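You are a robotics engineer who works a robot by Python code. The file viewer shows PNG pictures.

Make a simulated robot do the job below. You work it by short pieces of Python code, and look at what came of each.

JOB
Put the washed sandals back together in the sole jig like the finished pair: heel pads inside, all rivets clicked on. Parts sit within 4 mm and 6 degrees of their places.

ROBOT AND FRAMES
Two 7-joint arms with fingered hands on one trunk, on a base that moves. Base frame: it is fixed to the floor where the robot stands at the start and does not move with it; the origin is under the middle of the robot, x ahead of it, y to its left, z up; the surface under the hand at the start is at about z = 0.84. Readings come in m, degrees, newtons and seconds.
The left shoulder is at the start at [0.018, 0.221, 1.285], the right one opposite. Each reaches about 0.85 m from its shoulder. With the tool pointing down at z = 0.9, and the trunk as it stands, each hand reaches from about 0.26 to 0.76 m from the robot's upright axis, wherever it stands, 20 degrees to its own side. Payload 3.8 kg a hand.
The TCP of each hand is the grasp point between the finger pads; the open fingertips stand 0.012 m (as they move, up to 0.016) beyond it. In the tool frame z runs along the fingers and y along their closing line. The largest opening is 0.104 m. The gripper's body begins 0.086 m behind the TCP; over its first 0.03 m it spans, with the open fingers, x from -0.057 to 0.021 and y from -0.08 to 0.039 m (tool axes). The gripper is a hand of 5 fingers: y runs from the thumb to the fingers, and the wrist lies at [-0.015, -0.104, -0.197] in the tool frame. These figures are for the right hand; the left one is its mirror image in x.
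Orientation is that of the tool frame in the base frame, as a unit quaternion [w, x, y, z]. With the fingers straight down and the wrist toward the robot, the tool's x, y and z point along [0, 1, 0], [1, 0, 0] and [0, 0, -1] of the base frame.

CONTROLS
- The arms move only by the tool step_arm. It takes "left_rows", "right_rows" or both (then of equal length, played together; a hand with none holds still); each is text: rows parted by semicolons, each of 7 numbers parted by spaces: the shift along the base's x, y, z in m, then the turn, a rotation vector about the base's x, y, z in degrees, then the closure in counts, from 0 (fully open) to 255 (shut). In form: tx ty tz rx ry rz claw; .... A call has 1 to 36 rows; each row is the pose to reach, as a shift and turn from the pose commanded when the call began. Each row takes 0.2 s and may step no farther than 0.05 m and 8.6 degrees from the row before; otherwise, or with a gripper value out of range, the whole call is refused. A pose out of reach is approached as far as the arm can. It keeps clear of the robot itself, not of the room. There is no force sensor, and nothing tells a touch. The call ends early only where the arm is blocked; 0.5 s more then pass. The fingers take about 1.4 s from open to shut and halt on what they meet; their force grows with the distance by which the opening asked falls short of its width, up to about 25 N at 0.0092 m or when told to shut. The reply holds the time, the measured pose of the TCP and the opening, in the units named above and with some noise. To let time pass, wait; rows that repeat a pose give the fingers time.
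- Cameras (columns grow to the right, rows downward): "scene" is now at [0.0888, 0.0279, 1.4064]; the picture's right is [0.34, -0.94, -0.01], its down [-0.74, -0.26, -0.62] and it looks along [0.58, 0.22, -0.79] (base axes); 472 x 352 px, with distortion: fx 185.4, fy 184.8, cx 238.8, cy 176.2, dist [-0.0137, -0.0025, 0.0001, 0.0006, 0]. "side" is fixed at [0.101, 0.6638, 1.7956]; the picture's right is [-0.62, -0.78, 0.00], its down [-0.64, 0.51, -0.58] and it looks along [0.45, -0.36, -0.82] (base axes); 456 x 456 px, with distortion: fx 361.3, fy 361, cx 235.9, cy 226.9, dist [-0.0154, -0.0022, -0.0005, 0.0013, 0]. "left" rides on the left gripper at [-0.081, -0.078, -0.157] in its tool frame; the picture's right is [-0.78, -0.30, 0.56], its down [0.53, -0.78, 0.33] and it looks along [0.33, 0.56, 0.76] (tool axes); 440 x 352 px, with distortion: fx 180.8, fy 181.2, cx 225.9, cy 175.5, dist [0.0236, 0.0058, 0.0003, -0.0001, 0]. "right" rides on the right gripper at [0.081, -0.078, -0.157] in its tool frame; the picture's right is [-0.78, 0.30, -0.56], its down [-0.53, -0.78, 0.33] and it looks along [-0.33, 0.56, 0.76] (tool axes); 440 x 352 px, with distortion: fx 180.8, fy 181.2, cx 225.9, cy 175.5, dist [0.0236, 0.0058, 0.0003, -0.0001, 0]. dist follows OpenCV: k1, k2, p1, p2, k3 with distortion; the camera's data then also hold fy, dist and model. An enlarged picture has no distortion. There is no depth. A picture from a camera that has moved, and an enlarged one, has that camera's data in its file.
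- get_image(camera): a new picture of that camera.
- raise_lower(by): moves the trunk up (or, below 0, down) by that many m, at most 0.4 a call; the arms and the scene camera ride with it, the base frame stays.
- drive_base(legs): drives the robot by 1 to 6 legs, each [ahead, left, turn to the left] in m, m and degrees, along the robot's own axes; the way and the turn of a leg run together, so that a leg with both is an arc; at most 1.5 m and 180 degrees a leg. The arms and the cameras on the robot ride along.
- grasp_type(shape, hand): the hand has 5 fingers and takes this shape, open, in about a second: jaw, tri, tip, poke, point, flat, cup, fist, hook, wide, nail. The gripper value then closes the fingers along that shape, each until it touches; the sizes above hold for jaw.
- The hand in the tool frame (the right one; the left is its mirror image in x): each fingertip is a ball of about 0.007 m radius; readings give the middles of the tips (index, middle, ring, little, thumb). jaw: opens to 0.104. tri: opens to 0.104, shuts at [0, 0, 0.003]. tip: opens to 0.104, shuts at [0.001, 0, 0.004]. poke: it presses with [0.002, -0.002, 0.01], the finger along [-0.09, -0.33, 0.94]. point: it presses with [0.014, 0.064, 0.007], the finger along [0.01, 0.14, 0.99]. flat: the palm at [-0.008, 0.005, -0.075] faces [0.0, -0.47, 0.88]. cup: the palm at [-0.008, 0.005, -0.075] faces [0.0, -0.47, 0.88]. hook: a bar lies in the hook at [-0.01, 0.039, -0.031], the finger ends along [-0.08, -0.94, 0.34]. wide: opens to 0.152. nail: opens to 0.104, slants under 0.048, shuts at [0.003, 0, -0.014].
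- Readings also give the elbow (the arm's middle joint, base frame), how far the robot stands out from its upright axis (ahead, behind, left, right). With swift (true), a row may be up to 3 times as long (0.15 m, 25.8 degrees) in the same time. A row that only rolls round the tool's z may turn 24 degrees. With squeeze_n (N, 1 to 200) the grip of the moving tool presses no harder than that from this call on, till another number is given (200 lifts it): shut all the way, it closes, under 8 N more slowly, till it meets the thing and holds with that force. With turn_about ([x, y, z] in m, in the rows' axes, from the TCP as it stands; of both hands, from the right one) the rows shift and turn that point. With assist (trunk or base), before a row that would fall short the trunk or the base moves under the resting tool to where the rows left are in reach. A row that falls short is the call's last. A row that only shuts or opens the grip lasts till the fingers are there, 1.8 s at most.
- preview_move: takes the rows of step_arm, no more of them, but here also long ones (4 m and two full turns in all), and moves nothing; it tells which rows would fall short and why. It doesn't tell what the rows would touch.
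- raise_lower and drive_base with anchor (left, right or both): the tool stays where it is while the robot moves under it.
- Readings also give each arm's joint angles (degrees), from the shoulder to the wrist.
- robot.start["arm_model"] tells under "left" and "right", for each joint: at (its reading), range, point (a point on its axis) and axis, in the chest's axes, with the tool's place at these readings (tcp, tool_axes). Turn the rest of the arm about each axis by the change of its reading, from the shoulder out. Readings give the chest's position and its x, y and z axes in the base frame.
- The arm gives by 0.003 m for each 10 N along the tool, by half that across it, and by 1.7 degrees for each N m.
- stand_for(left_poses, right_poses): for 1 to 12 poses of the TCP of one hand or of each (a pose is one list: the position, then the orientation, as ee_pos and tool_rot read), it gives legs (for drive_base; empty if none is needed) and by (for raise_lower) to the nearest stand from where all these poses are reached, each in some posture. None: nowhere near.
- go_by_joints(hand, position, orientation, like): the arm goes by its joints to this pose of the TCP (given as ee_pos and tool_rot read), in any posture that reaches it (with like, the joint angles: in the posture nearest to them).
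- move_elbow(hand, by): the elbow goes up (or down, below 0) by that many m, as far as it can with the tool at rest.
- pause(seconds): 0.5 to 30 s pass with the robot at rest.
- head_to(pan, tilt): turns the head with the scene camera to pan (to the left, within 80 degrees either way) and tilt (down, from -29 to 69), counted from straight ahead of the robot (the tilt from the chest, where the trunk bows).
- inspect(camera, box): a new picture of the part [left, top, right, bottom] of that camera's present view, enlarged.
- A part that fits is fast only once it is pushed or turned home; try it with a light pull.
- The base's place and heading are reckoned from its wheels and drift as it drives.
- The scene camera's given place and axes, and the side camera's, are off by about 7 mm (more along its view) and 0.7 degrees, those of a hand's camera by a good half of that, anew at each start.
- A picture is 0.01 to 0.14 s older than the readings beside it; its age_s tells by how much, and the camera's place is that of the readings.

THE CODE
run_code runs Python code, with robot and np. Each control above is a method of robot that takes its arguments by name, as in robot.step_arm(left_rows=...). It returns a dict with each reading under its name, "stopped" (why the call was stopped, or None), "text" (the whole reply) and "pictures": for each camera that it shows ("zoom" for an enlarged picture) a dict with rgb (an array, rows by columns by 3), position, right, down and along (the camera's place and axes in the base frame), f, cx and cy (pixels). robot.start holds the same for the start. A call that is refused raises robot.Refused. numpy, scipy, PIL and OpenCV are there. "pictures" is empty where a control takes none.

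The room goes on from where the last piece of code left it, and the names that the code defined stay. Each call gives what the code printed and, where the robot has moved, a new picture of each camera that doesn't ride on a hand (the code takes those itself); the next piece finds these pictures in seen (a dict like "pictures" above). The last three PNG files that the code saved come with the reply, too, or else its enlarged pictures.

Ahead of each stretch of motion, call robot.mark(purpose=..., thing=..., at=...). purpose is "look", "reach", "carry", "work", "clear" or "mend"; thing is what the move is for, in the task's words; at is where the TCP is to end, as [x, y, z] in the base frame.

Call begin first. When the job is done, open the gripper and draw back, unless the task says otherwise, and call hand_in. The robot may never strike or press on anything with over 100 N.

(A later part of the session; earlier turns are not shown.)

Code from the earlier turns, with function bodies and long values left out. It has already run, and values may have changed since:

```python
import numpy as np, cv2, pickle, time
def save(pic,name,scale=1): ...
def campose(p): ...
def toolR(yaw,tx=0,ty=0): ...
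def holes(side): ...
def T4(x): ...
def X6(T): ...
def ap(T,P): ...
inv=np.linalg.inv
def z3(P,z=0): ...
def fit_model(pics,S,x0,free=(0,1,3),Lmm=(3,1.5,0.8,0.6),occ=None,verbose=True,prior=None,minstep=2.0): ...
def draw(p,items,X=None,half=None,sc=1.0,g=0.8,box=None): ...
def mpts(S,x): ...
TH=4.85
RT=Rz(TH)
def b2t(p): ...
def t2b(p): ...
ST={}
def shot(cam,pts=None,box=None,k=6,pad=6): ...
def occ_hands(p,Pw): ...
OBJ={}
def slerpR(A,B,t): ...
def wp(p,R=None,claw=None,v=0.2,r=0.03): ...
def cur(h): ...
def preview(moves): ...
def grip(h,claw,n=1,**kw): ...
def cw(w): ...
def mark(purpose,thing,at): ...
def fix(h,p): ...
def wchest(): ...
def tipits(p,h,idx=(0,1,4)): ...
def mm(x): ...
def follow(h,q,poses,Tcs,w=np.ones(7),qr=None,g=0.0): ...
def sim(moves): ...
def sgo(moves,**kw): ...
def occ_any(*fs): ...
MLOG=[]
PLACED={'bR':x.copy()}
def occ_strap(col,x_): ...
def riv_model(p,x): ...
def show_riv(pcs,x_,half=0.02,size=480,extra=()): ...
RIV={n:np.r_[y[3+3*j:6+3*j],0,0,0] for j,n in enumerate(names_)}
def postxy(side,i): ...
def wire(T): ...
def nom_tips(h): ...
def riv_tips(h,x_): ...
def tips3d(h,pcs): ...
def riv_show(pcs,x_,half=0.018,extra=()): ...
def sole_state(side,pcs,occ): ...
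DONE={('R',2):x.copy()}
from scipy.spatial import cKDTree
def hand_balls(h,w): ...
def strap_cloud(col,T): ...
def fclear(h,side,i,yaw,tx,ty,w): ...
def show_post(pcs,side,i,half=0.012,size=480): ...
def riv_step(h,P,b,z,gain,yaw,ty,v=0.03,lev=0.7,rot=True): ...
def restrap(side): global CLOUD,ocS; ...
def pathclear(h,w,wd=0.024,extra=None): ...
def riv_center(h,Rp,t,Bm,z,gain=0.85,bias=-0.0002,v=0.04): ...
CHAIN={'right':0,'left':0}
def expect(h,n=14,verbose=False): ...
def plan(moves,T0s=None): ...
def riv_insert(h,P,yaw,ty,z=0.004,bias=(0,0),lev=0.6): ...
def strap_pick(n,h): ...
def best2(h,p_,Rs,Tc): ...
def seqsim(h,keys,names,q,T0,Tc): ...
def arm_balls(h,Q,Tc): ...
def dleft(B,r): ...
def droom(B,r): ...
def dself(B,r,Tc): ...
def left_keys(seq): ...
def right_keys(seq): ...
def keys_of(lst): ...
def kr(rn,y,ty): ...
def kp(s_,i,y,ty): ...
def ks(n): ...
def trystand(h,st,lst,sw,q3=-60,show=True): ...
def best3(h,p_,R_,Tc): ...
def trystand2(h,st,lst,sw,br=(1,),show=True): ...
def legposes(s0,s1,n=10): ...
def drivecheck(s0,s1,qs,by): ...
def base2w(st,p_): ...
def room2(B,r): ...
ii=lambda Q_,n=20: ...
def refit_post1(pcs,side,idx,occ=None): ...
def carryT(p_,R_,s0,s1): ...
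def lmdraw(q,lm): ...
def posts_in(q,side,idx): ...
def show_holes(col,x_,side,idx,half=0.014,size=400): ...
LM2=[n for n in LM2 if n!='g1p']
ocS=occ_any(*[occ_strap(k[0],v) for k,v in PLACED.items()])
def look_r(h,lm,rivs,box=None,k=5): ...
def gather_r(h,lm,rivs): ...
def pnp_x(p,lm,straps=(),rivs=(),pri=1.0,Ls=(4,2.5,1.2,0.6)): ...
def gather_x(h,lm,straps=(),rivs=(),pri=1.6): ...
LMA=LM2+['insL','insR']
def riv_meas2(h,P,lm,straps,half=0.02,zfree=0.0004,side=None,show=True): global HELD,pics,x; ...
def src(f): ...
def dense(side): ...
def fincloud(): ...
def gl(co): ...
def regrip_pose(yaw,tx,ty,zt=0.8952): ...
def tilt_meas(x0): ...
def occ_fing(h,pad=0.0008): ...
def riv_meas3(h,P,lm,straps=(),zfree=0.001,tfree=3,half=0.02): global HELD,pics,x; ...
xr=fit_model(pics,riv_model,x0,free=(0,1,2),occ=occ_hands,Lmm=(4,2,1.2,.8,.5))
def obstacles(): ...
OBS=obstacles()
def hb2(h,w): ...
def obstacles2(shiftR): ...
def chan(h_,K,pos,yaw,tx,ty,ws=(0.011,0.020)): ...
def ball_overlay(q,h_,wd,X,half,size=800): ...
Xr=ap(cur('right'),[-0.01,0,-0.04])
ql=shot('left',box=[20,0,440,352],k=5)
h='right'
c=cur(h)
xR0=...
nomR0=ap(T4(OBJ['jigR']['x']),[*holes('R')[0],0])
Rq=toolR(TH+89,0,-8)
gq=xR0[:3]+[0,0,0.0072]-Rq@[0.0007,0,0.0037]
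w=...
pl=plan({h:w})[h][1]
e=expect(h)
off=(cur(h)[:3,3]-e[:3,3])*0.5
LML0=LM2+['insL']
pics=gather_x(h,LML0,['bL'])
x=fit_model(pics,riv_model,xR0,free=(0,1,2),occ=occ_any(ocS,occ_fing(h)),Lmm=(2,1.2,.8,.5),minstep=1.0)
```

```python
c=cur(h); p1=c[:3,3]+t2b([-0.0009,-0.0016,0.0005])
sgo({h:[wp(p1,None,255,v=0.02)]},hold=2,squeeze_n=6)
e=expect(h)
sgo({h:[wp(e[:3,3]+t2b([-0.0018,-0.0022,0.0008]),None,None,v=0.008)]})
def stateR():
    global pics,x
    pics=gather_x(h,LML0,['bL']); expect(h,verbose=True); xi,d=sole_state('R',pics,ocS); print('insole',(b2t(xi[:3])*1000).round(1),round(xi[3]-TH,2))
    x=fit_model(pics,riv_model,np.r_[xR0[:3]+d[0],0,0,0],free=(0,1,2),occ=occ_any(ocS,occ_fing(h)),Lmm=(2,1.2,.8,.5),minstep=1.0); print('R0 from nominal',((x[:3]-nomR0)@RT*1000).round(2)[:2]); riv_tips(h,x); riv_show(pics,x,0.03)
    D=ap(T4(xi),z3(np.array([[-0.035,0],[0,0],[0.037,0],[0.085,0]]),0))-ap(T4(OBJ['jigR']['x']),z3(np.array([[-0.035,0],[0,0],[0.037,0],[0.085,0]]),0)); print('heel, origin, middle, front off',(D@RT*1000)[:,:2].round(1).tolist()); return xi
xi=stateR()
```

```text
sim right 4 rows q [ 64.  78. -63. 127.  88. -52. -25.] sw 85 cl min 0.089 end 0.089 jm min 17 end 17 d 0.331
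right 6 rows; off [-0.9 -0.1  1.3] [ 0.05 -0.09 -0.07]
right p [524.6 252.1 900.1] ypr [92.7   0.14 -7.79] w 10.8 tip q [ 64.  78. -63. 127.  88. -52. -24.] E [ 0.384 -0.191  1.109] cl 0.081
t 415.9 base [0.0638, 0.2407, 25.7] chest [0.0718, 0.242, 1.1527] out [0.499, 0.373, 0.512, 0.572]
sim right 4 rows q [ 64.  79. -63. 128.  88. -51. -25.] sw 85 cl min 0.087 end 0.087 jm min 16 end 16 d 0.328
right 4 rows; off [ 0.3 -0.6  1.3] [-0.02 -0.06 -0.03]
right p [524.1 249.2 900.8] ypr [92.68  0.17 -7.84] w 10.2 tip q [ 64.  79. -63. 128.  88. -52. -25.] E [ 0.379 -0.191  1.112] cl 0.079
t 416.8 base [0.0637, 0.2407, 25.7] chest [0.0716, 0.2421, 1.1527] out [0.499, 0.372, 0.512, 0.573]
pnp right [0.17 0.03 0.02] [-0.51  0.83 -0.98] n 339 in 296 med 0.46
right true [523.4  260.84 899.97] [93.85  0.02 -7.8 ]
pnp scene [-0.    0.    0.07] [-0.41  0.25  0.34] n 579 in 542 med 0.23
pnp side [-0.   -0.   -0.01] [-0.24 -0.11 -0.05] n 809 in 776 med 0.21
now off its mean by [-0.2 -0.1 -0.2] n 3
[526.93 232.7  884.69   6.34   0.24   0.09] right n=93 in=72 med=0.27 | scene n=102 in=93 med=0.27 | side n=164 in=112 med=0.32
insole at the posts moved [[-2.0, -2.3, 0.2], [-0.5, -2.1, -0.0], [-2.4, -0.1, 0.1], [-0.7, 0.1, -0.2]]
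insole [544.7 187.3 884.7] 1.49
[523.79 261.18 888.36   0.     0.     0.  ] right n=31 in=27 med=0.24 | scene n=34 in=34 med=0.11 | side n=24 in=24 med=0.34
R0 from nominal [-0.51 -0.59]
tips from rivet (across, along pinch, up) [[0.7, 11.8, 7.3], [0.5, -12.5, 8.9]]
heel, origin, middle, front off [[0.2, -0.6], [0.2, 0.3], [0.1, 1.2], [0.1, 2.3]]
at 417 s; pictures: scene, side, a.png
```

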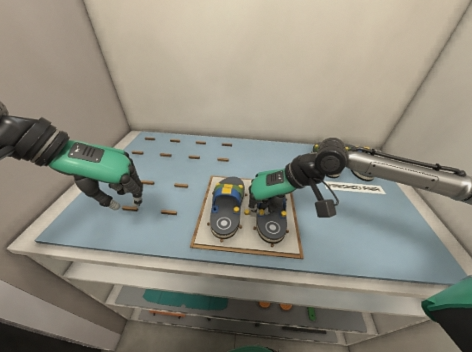

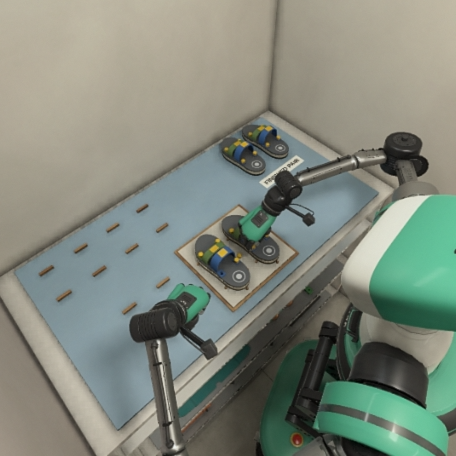

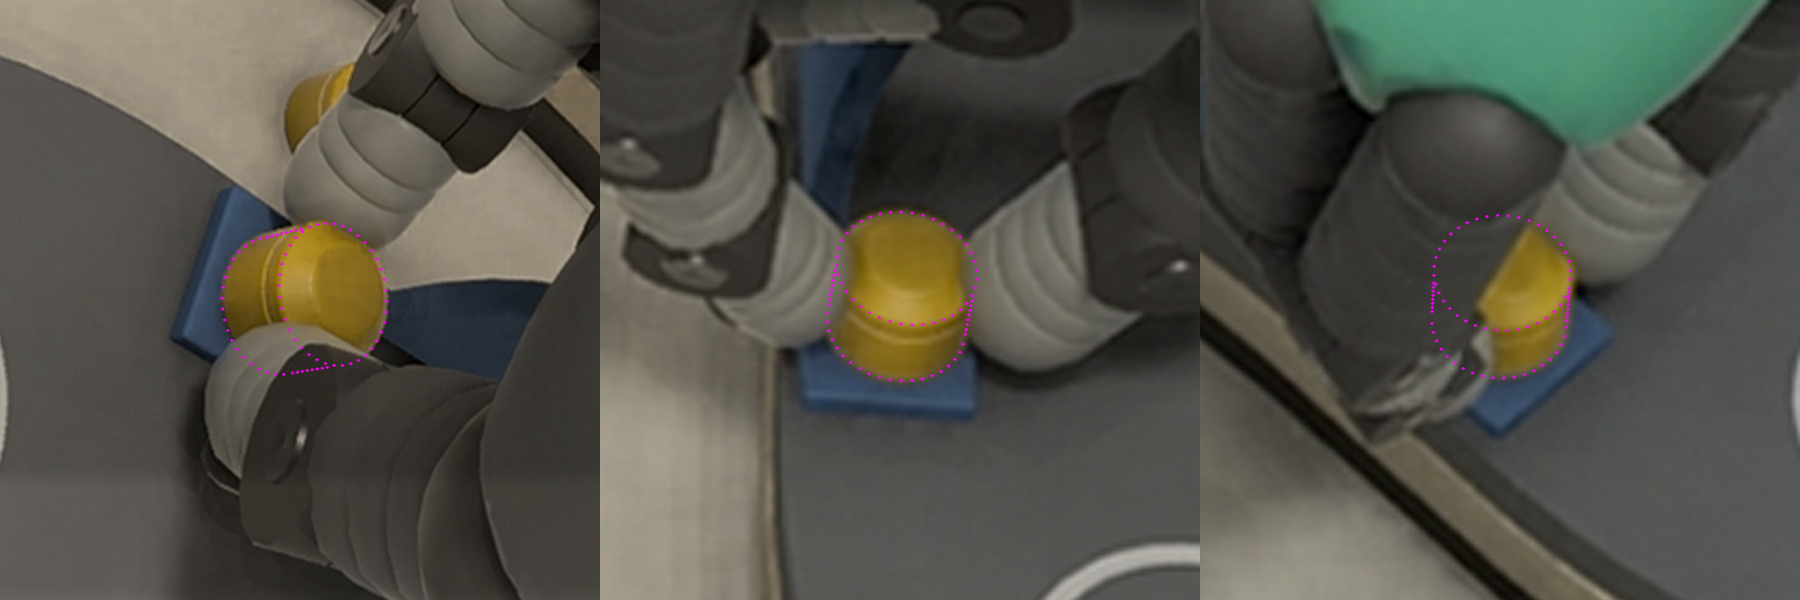

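```python
mark('clear','right sandal',cur(h)[:3,3]+[0,0,0.07])
grip(h,cw(0.023))
xi=stateR()
# carry the whole right sandal's model along
Tm=T4(np.r_[xi[:2],OBJ['insR']['x'][2],xi[3],0,0])@inv(T4(OBJ['insR']['x']))
for k in('insR','outR','midR'): OBJ[k]['x']=X6(Tm@T4(OBJ[k]['x']))
for k in('bR','gR'): PLACED[k]=X6(Tm@T4(PLACED[k]))
for k in list(DONE):
    if k[0]=='R': DONE[k]=X6(Tm@T4(DONE[k]))
ocS=occ_any(*[occ_strap(k[0],v) for k,v in PLACED.items()]); restrap('R'); OBS=obstacles()
xr=fit_model(pics,riv_model,RIV['r3'],free=(0,1,2),occ=occ_any(occ_hands,ocS),Lmm=(2,1.2,.8,.5)); print(mm(xr-RIV['r3'])); xr=RIV['r3']
res=[]
for yaw in range(-9,16,3):
  for ty in range(14,31,1):
    o=chan('left',OBS,xr[:3],yaw,0,ty); res.append((o[0][0],yaw,ty,['%.1f %s %s'%a for a in o[:4]]))
res.sort(reverse=True)
for r_ in res[:8]: print('  ',r_[1:])
```

```text
right w 21.0 [[-0.4, 19.2, 4.0], [-8.8, -4.6, -48.8], [-24.5, -7.9, -55.5], [-37.3, -7.4, -62.7], [0.4, -19.0, 2.4]]
pnp right [0.17 0.04 0.02] [-0.45  0.84 -1.04] n 339 in 298 med 0.45
right true [523.53 260.83 900.08] [93.86  0.03 -7.79]
pnp scene [0.   0.   0.07] [-0.39  0.19  0.31] n 575 in 543 med 0.23
pnp side [-0.   -0.   -0.01] [-0.24 -0.12 -0.05] n 804 in 773 med 0.21
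now off its mean by [-0.2 -0.1 -0.1] n 3
[526.92 232.69 884.69   6.35   0.28   0.07] right n=91 in=70 med=0.26 | scene n=96 in=90 med=0.23 | side n=163 in=112 med=0.33
insole at the posts moved [[-2.0, -2.3, 0.3], [-0.5, -2.1, -0.0], [-2.4, -0.1, 0.2], [-0.7, 0.1, -0.2]]
insole [544.7 187.3 884.7] 1.5
[523.56 261.1  888.7    0.     0.     0.  ] right n=68 in=53 med=0.32 | scene n=72 in=71 med=0.24 | side n=51 in=46 med=0.35
R0 from nominal [-0.75 -0.64]
tips from rivet (across, along pinch, up) [[0.4, 18.9, 7.1], [0.2, -19.3, 8.7]]
heel, origin, middle, front off [[0.2, -0.6], [0.2, 0.3], [0.1, 1.2], [0.1, 2.4]]
[ 551.68  236.7   884.94 -169.92    0.02   -0.09] right n=88 in=28 med=1.28 | scene n=105 in=49 med=0.71 | side n=61 in=28 med=0.73
bR [-1.22  1.06  0.    3.49  0.    0.  ]
[587.68 239.35 885.44   4.71   0.01   0.14] right n=42 in=30 med=0.28 | side n=65 in=51 med=0.32
gR [-0.33 -0.09  0.   -0.62  0.    0.  ]
[538.55 300.94 859.01   0.     0.     0.  ] right n=10 in=10 med=0.19 | scene n=69 in=66 med=0.26 | side n=62 in=53 med=0.37
[-0.23 -0.02  0.17  0.    0.    0.  ]
   (9, 24, ['3.9 i0 R', '4.0 r1 L', '4.0 r1 L', '4.1 palm R'])
   (6, 22, ['3.6 r1 L', '3.6 r1 L', '4.0 i0 R', '4.3 i0 R'])
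   (3, 21, ['3.5 i0 R', '3.6 i0 R', '4.0 r1 L', '4.0 r1 L'])
   (0, 19, ['3.4 l0 L', '3.4 l0 L', '3.7 i0 R', '3.9 i0 R'])
   (6, 23, ['3.2 i0 R', '3.5 i0 R', '4.5 r1 L', '4.5 r1 L'])
   (9, 23, ['3.1 r1 L', '3.1 r1 L', '4.7 i0 R', '4.8 t1 R'])
   (3, 20, ['3.1 r1 L', '3.1 r1 L', '4.3 i0 R', '4.4 i0 R'])
   (0, 20, ['2.9 i0 R', '3.1 i0 R', '4.4 r1 L', '4.4 r1 L'])
at 419 s; pictures: scene, side, a.png
```

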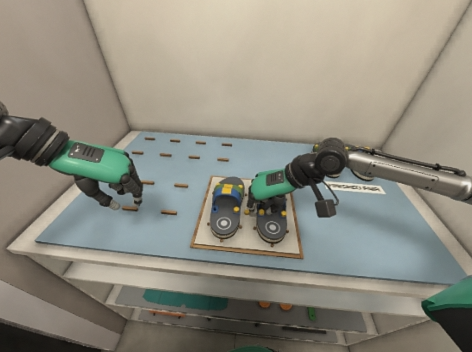

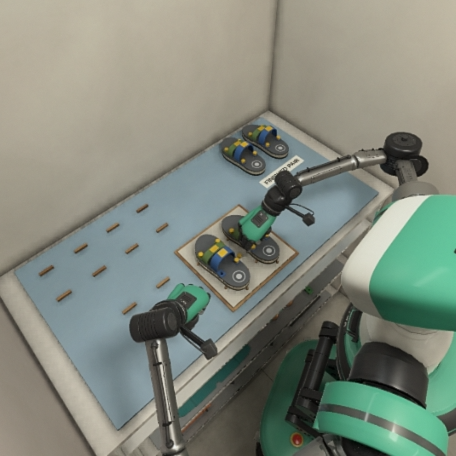

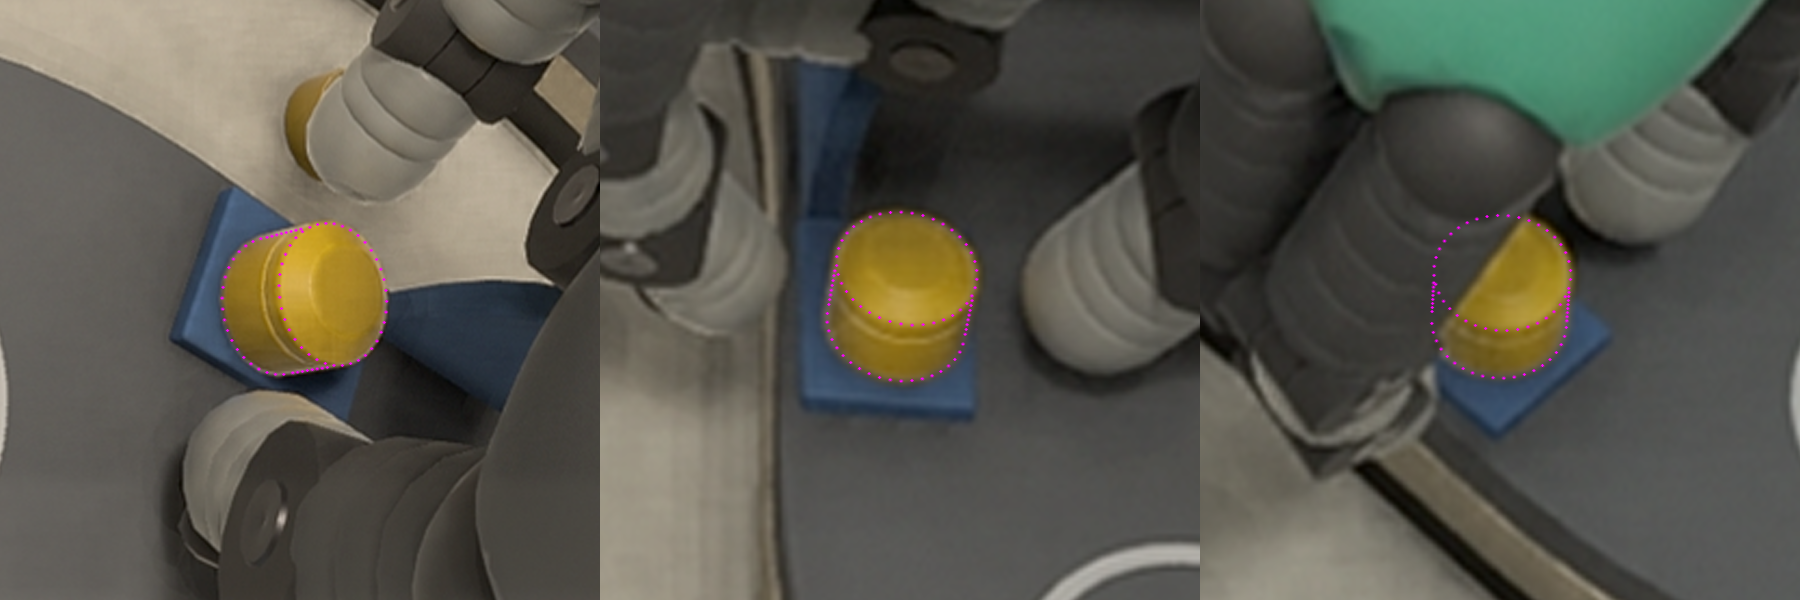

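```python
PLACED['bR']=PLACED['bR']-np.array([-0.00122,0.00106,0,3.49,0,0]); ocS=occ_any(*[occ_strap(k[0],v) for k,v in PLACED.items()])
CLOUD=cKDTree(np.vstack([strap_cloud(k[0],T4(v)) for k,v in PLACED.items()])); OBS=obstacles()
Rc=toolR(TH+4,0.3,21.5); gc=xr[:3]+[0,0,0.0092]-Rc@[-0.0007,0,0.0035]; print(b2t(gc)*1000,['%.1f %s %s'%a for a in chan('left',OBS,xr[:3],4,0.3,21.5)])
cR=cur('right'); cL=cur('left'); parkR=t2b([0.69,0.04,1.0])
wR=[wp(cR[:3,3]+t2b([-0.004,0,0.03]),None,None,v=0.1,r=0.01),wp(cR[:3,3]+t2b([-0.008,-0.01,0.085]),None,None,v=0.16,r=0.03),wp(parkR,toolR(TH+70,0,-6),None,v=0.24)]
wL=[wp(t2b([0.50,0.40,1.0]),slerpR(cL[:3,:3],Rc,0.45),cw(0.021),v=0.15,r=0.05),wp(gc+t2b([-0.005,0.005,0.105]),Rc,cw(0.021),v=0.17,r=0.03),wp(gc+[0,0,0.06],Rc,cw(0.021),v=0.1)]
def pathobs(h_,w_,wd,K=None):
    pl=plan({h_:w_})[h_][1]; B,Rr,N=hb2(h_,wd); print(h_,'clear',[round(float(((K or OBS).query(B@r_[1].T+r_[0])[0]-Rr).min()*1000),1) for r_ in pl])
def mutual(moves):
    pl=plan(moves); Tc=wchest(); BB={}
    for h_ in('left','right'):
        Q=follow(h_,ST[h_+'_joint angles'],[(r_[0],r_[1]) for r_ in pl[h_][1]],Tc) if h_ in pl else np.array([ST[h_+'_joint angles']]*len(list(pl.values())[0][1]))
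        BB[h_]=arm_balls(h_,Q,Tc)
    D=np.linalg.norm(BB['left'][0][:,:,None]-BB['right'][0][:,None],axis=-1)-BB['left'][1][:,None]-BB['right'][1][None]; print('arms apart',(D.min((1,2))*1000).round())
mv={'left':wL,'right':wR}; sim(mv); mutual(mv); pathobs('left',wL,0.021); pathobs('right',wR,0.023); preview(mv)
B,Rr,N=hb2('left',0.021); print([round(float((OBS.query(B@Rc.T+gc+[0,0,z_])[0]-Rr).min()*1000),1) for z_ in np.arange(0,0.07,0.005)])
```

```text
[562.3536 253.7032 871.5551] ['3.5 i0 R', '3.6 i0 R', '3.9 r1 L', '3.9 r1 L']
sim left 15 rows q [  86.  -10.  -84.   85.   35. -103.   61.] sw 83 cl min 0.039 end 0.156 jm min 10 end 12 d 0.497
sim right 15 rows q [ 72.  87. -55.  98. 109. -67. -42.] sw 79 cl min 0.061 end 0.064 jm min 14 end 46 d 0.452
arms apart [188. 168. 144. 120.  98.  81.  78.  81.  84.  69.  51.  47.  70.  93.  99.]
left clear [172.2, 158.2, 140.6, 121.9, 103.9, 85.9, 68.2, 52.1, 40.0, 35.0, 37.7, 38.0, 29.6, 23.0, 21.8]
right clear [4.6, 10.4, 12.0, 30.9, 38.7, 48.3, 79.4, 108.7, 135.1, 141.9]
15 rows: every row is in reach
[3.6, 6.0, 8.4, 9.9, 10.1, 11.5, 13.3, 14.0, 15.1, 16.4, 18.0, 19.8, 21.8, 24.1, 26.6]
at 419 s; pictures: scene, side
```

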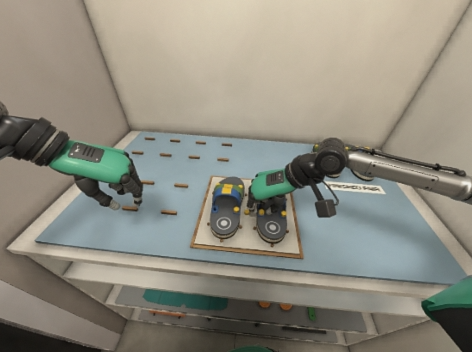

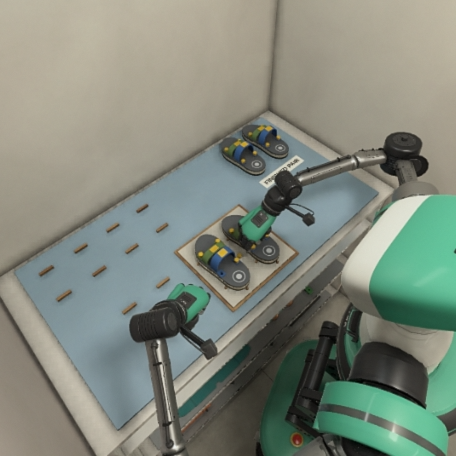

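```python
parkR=t2b([0.70,0.02,1.0]); wR[-1]=wp(parkR,toolR(TH+68,0,-6),None,v=0.3); wL[-1]=wp(gc+[0,0,0.035],Rc,cw(0.021),v=0.1)
mv={'left':wL,'right':wR}; mutual(mv); pathobs('left',wL,0.021)
```

```text
arms apart [188. 169. 145. 121.  98.  75.  60.  59.  63.  50.  35.  39.  66.  97. 122. 128.]
left clear [172.1, 157.9, 140.0, 121.1, 102.8, 84.5, 66.7, 50.6, 39.0, 35.0, 38.1, 35.0, 25.7, 18.0, 14.5, 14.0]
at 419 s; pictures: none, as the robot has not moved
```

```python
wR=wR[:2]+[wp(t2b([0.685,0.05,0.998]),toolR(TH+70,0,-6),None,v=0.24,r=0.01),wp(parkR,toolR(TH+68,0,-6),None,v=0.035)]
mv={'left':wL,'right':wR}; mutual(mv); pathobs('right',wR,0.023)
pl=plan(mv); assert True
mark('mend','rivet',gc); CHAIN['left']=0; CHAIN['right']=0
Tc=wchest(); BB={h_:arm_balls(h_,follow(h_,ST[h_+'_joint angles'],[(r_[0],r_[1]) for r_ in pl[h_][1]],Tc),Tc) for h_ in pl}
assert (np.linalg.norm(BB['left'][0][:,:,None]-BB['right'][0][:,None],axis=-1)-BB['left'][1][:,None]-BB['right'][1][None]).min()>0.06
sgo(mv); h='left'; CHAIN[h]=len(MLOG)-2
pics=gather_x(h,LMA,['bL']); expect(h,verbose=True)
xn=fit_model(pics,riv_model,RIV['r3'],free=(0,1,2),occ=occ_any(occ_hands,ocS),Lmm=(2,1.2,.8,.5)); print(mm(xn-RIV['r3'])); t,Bm=riv_tips(h,RIV['r3'])
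X=t2b([0.562,0.254,0.885]); save(np.hstack([cv2.resize(draw(q,[(mpts(riv_model(q,RIV['r3']),RIV['r3']),(255,0,255))],X=X,half=0.06*q['f']/np.linalg.norm(q['Cc']-X),sc=330/(0.06*q['f']/np.linalg.norm(q['Cc']-X))),(660,660)) for q in pics]),'a.png')
```

```text
arms apart [188. 166. 140. 118. 120. 136. 153. 171. 168. 144. 110.  93. 101. 114. 126. 128.]
right clear [4.6, 10.3, 11.7, 29.8, 38.6, 46.1, 75.4, 104.2, 130.0, 137.7, 143.1, 148.5, 154.0, 158.6, 159.6]
sim left 16 rows q [  84.   -9.  -87.   85.   34. -101.   62.] sw 83 cl min 0.039 end 0.131 jm min 10 end 14 d 0.499
sim right 16 rows q [ 72.  88. -55.  95. 109. -67. -43.] sw 78 cl min 0.062 end 0.064 jm min 14 end 48 d 0.463
left 16 rows; off [ 1.6  1.4 -1.1] [ 0.1   0.23 -0.33]
right 16 rows; off [-1.6 -2.6 -2.4] [ 0.12 -0.11  0.29]
left p [541.3 290.4 905.6] ypr [ 7.42  0.57 21.62] w 21.0 tip q [ 90. -10. -92.  84.  42. -97.  66.] E [0.34  0.483 1.109] cl 0.132
right p [691.   61.7 999.1] ypr [71.96 -0.02 -6.15] w 21.0 tip q [ 69.  88. -52.  95. 110. -67. -44.] E [ 0.351 -0.21   1.146] cl 0.056
t 422.2 base [0.0638, 0.2407, 25.7] chest [0.0716, 0.242, 1.1527] out [0.545, 0.373, 0.329, 0.566]
pnp left [ 0.11 -0.14 -0.01] [-1.08 -1.18  0.48] n 462 in 331 med 0.45
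left true [539.95 299.98 906.52] [ 8.47  0.42 21.69]
pnp scene [-0.    0.   -0.01] [-0.35  0.36  0.28] n 398 in 392 med 0.18
pnp side [-0.    0.01 -0.01] [-0.08  0.01 -0.1 ] n 659 in 612 med 0.23
now off its mean by [0. 0. 0.] n 1
[538.21 300.52 859.36   0.     0.     0.  ] left n=53 in=32 med=0.51 | side n=41 in=20 med=0.82
[-0.57 -0.44  0.51  0.    0.    0.  ]
tips from rivet (across, along pinch, up) [[-0.4, 18.6, 43.3], [-0.6, -17.8, 45.1]]
at 422 s; pictures: scene, side, a.png
```

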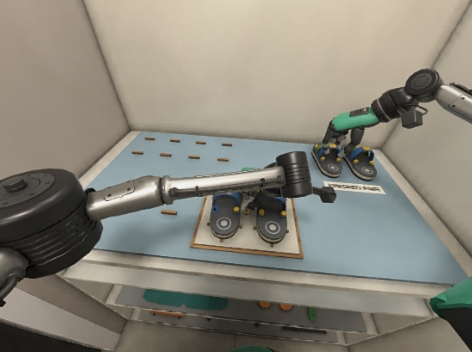

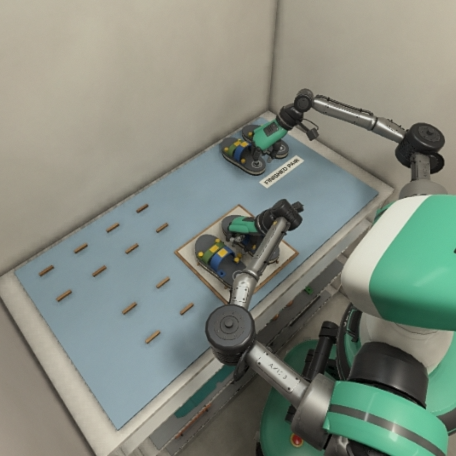

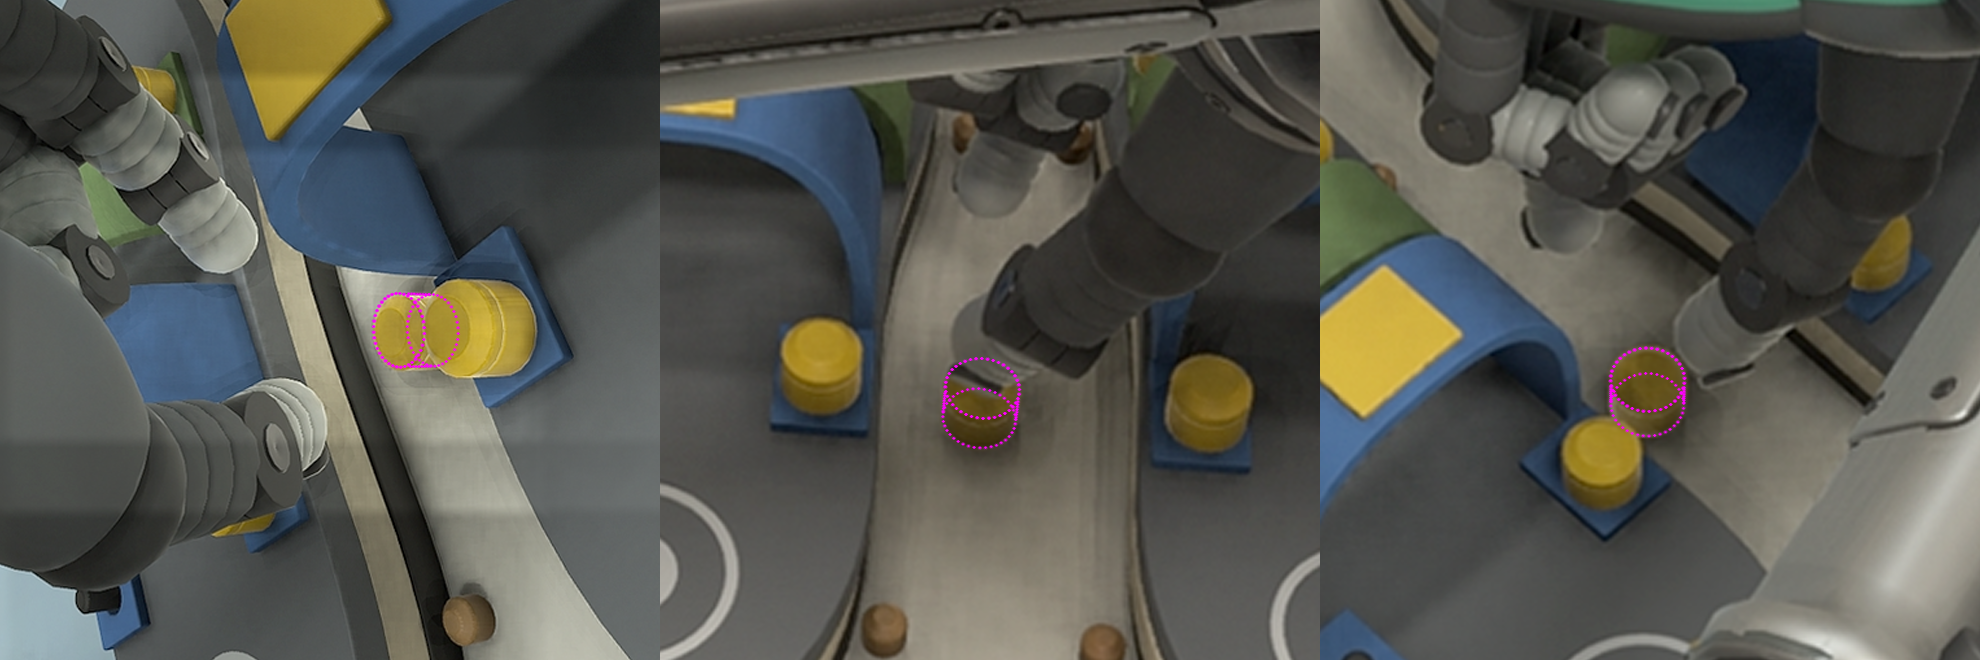

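```python
c=cur(h); d_=-Bm@np.array([t[:,0].mean(),t[:,1].mean()+0.0005,0]); p1=c[:3,3]+d_; p1[2]=0.8709
sgo({h:[wp(np.r_[p1[:2],0.885],Rc,None,v=0.06,r=0.003),wp(p1,Rc,None,v=0.035)]})
def chan_meas(x0,free=(0,1,2)):
    global pics
    pics=gather_x(h,LMA,['bL']); expect(h,verbose=True)
    t,Bm=riv_tips(h,x0)
    tp=tips3d(h,pics); print('seen tips',(((tp-x0[:3])@Bm)*1000).round(1).tolist())
    riv_show(pics,x0,0.03,tipits(pics[0],h,(0,4))); return t,Bm
t,Bm=chan_meas(RIV['r3'])
```

```text
sim left 6 rows q [ 87. -10. -95.  83.  39. -94.  68.] sw 92 cl min 0.095 end 0.095 jm min 13 end 13 d 0.504
left 6 rows; off [-1.7 -2.8  2.2] [0.13 0.05 0.09]
left p [538.5 288.  872.2] ypr [ 7.88  0.49 21.56] w 21.1 tip q [ 85. -10. -93.  83.  36. -96.  66.] E [0.334 0.481 1.079] cl 0.097
t 423.8 base [0.0638, 0.2406, 25.7] chest [0.0715, 0.2417, 1.1523] out [0.545, 0.372, 0.329, 0.566]
pnp left [ 0.08 -0.2   0.09] [-0.91  0.44 -0.63] n 362 in 253 med 0.52
left true [537.28 299.29 872.18] [ 8.9   0.38 21.75]
pnp scene [ 0.    0.01 -0.02] [-0.37  0.43  0.15] n 292 in 292 med 0.14
pnp side [-0.01  0.01 -0.02] [ 0.09 -0.19 -0.05] n 724 in 632 med 0.36
now off its mean by [-0.6 -0.4  0.4] n 2
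tips from rivet (across, along pinch, up) [[-0.7, 15.8, 9.0], [-0.9, -20.6, 10.8]]
tips in tool [[-0.3, 17.8, 4.4], [0.4, -18.7, 3.4]]
seen tips [[-0.1, 16.0, 9.0], [0.3, -20.5, 10.4]]
at 424 s; pictures: scene, side, a.png
```

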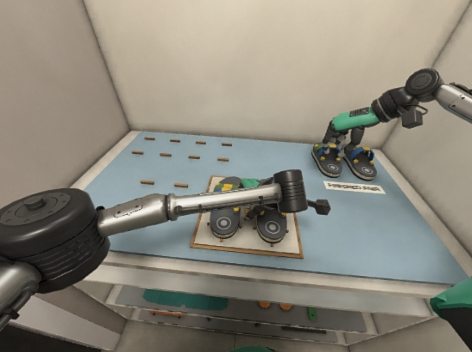

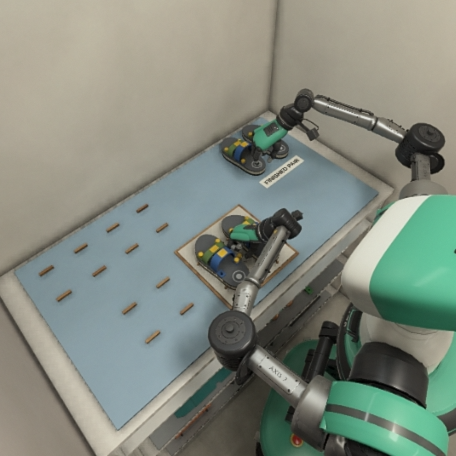

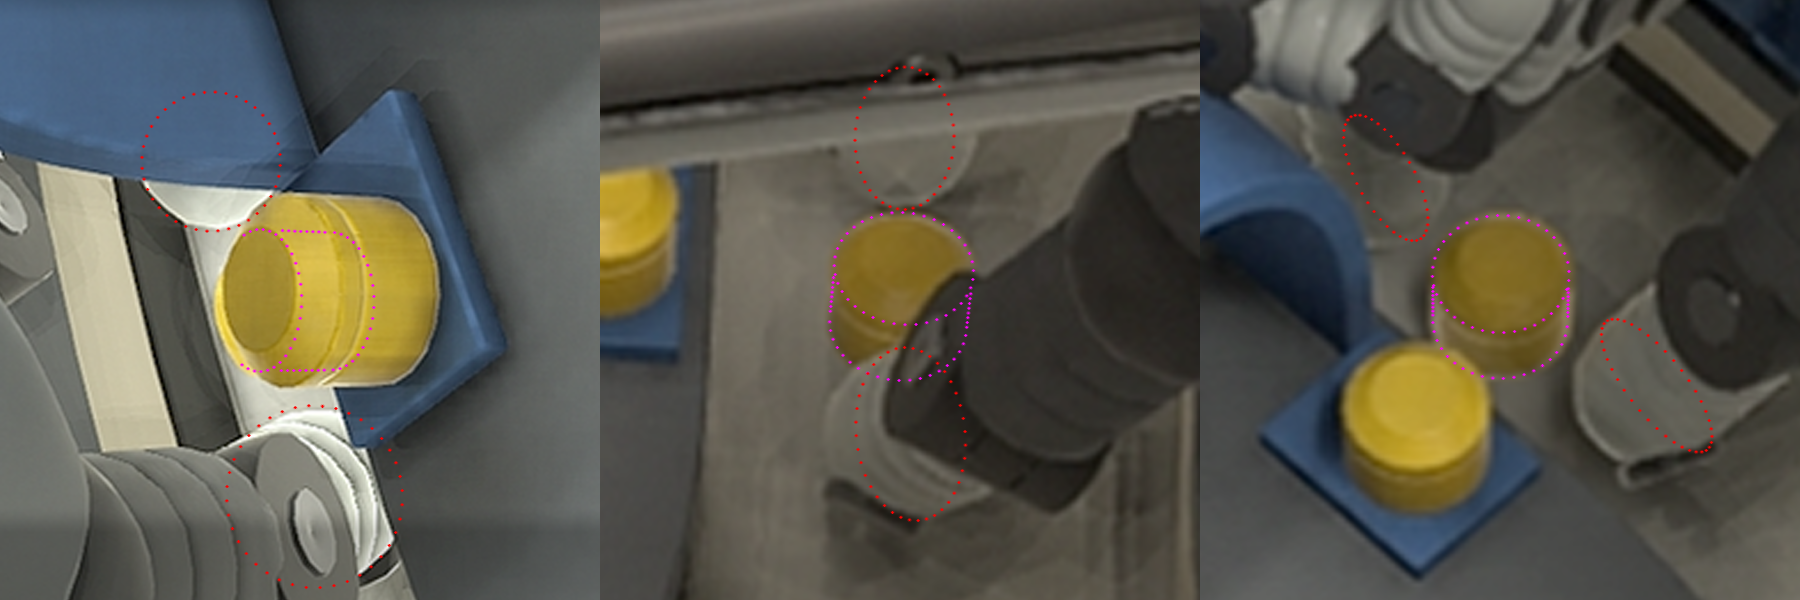

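```python
c=cur(h); e=expect(h); Rc2=toolR(TH+4,1.6,21.5)
p1=c[:3,3]+Bm@np.array([0.0004,0.0018,0]); p1[:2]+=(e[:2,3]-c[:2,3])*0.3; p1[2]=e[2,3]-0.0002; print((p1-e[:3,3])@Bm*1000)
sgo({h:[wp(p1+[0,0,0.0008],Rc2,None,v=0.012,r=0.0003),wp(p1,Rc2,None,v=0.012)]})
def ballits(q,h_):
    C=campose(q)[1]; out=[]
    for c0,r_ in zip(ap(cur(h_),nom_tips(h_)),(0.007,0.008)):
        v=c0-C; v/=np.linalg.norm(v); e1=np.cross(v,[0,0,1]); e1/=np.linalg.norm(e1); e2=np.cross(v,e1); a=np.linspace(0,2*np.pi,36,endpoint=False)[:,None]; out.append((c0+r_*(np.cos(a)*e1+np.sin(a)*e2),(255,0,0)))
    return out
def chan_meas(x0):
    global pics
    pics=gather_x(h,LMA,['bL']); expect(h,verbose=True); t,Bm=riv_tips(h,x0)
    tp=tips3d(h,pics); print('seen tips',(((tp-x0[:3])@Bm)*1000).round(1).tolist())
    save(np.hstack([show_riv([q],x0,0.03,600,ballits(q,h)) for q in pics]),'a.png'); return t,Bm
t,Bm=chan_meas(RIV['r3'])
```

```text
[ 0.2154  1.3672 -0.2   ]
sim left 2 rows q [ 85. -10. -92.  82.  37. -96.  65.] sw 87 cl min 0.097 end 0.097 jm min 13 end 13 d 0.507
left 2 rows; off [-1.7  0.4 -0.6] [ 0.12 -0.61  0.18]
left p [538.7 289.2 871. ] ypr [ 8.13  1.07 21.35] w 21.7 tip q [ 85. -10. -92.  82.  37. -96.  66.] E [0.336 0.48  1.079] cl 0.096
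t 424.7 base [0.0638, 0.2407, 25.7] chest [0.073, 0.2431, 1.1501] out [0.544, 0.372, 0.329, 0.566]
pnp left [ 0.16 -0.14  0.11] [-0.53 -0.56  0.59] n 375 in 253 med 0.42
left true [538.09 299.24 872.  ] [ 9.07  0.96 21.47]
pnp scene [ 0.    0.01 -0.02] [-0.34  0.45  0.15] n 307 in 307 med 0.16
pnp side [ 0.   -0.02 -0.03] [-0.6  -0.42 -0.08] n 706 in 588 med 0.36
now off its mean by [-0.4 -0.4  0.1] n 3
tips from rivet (across, along pinch, up) [[-0.9, 15.8, 8.6], [-1.1, -18.9, 10.8]]
tips in tool [[-0.1, 17.0, 3.9], [0.4, -17.7, 2.2]]
seen tips [[-0.3, 16.0, 9.2], [-0.4, -18.7, 11.5]]
at 425 s; pictures: scene, side, a.png
```

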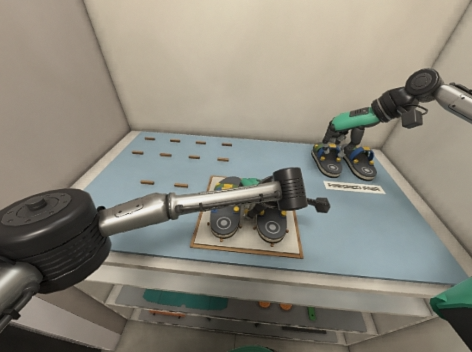

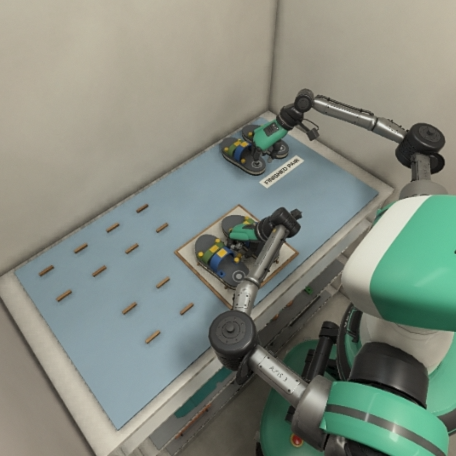

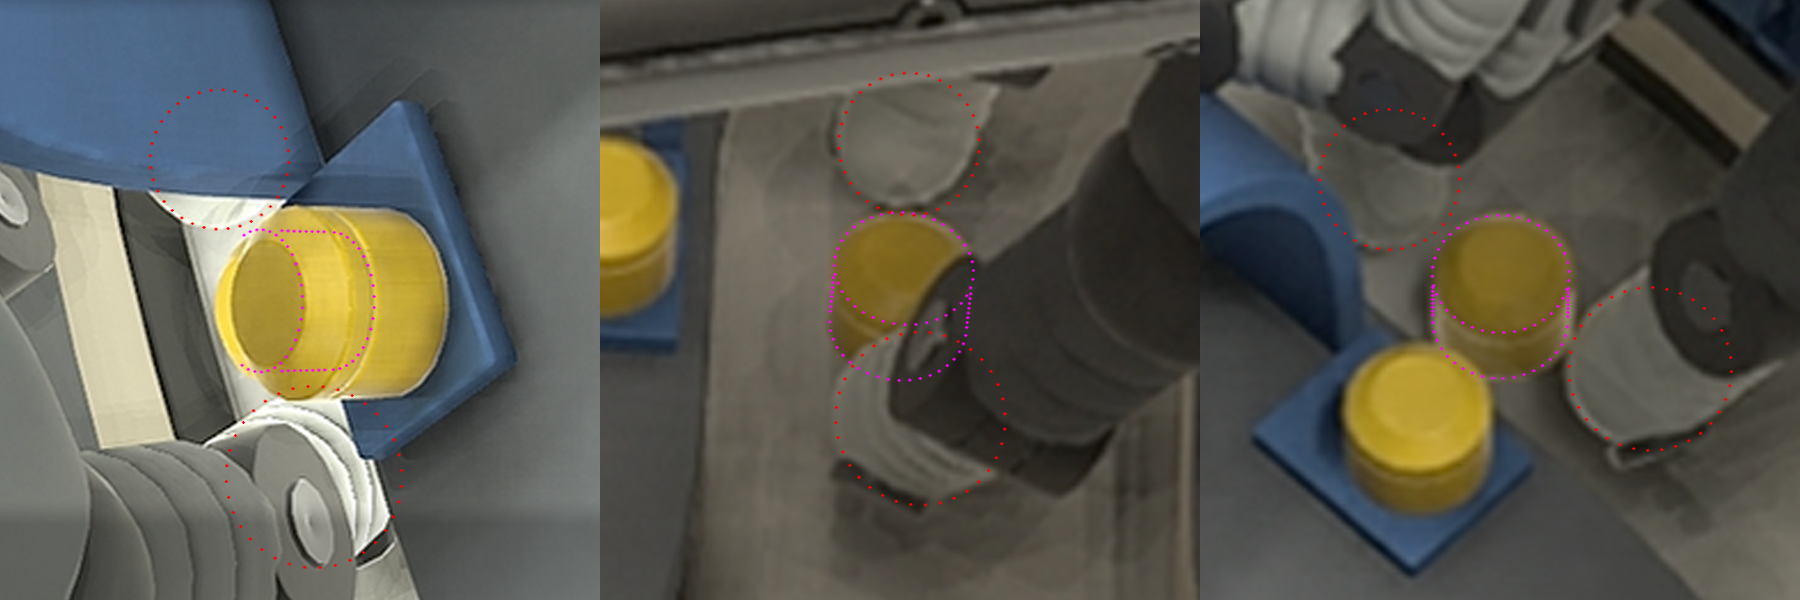

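```python
c=cur(h); e=expect(h); Rc2=toolR(TH+4,0.0,21.5)
p1=c[:3,3]+Bm@np.array([0.0009,0.0006,0]); p1[:2]+=(e[:2,3]-c[:2,3])*0.5; p1[2]=e[2,3]-0.0002; print((p1-e[:3,3])@Bm*1000)
sgo({h:[wp(p1+[0,0,0.0010],Rc2,None,v=0.012,r=0.0003),wp(p1,Rc2,None,v=0.012)]})
t,Bm=chan_meas(RIV['r3'])
```

```text
[ 0.7363  0.3712 -0.2   ]
sim left 2 rows q [ 85.  -9. -93.  84.  36. -96.  67.] sw 88 cl min 0.096 end 0.096 jm min 14 end 14 d 0.502
left 2 rows; off [-0.2 -1.5  1.5] [-0.01  0.44  0.07]
left p [539.1 288.9 872.1] ypr [ 7.9   0.55 21.43] w 18.2 tip q [ 85. -10. -92.  83.  36. -96.  66.] E [0.337 0.482 1.08 ] cl 0.096
t 425.3 base [0.0638, 0.2406, 25.7] chest [0.0732, 0.243, 1.15] out [0.544, 0.372, 0.329, 0.566]
pnp left [ 0.11 -0.1   0.01] [-0.58 -0.14 -0.23] n 370 in 255 med 0.55
left true [538.25 299.31 872.17] [ 8.93  0.44 21.48]
pnp scene [ 0.01  0.01 -0.01] [-0.3   0.35  0.16] n 305 in 305 med 0.17
pnp side [-0.   -0.01 -0.03] [-0.3  -0.34 -0.08] n 708 in 595 med 0.32
now off its mean by [-0.3 -0.8  0.3] n 4
tips from rivet (across, along pinch, up) [[-0.8, 16.0, 9.0], [-1.0, -18.7, 10.8]]
tips in tool [[-0.1, 16.6, 4.4], [0.2, -17.6, 3.5]]
seen tips [[-0.1, 15.8, 9.1], [-0.1, -18.4, 10.3]]
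at 425 s; pictures: scene, side, a.png
```

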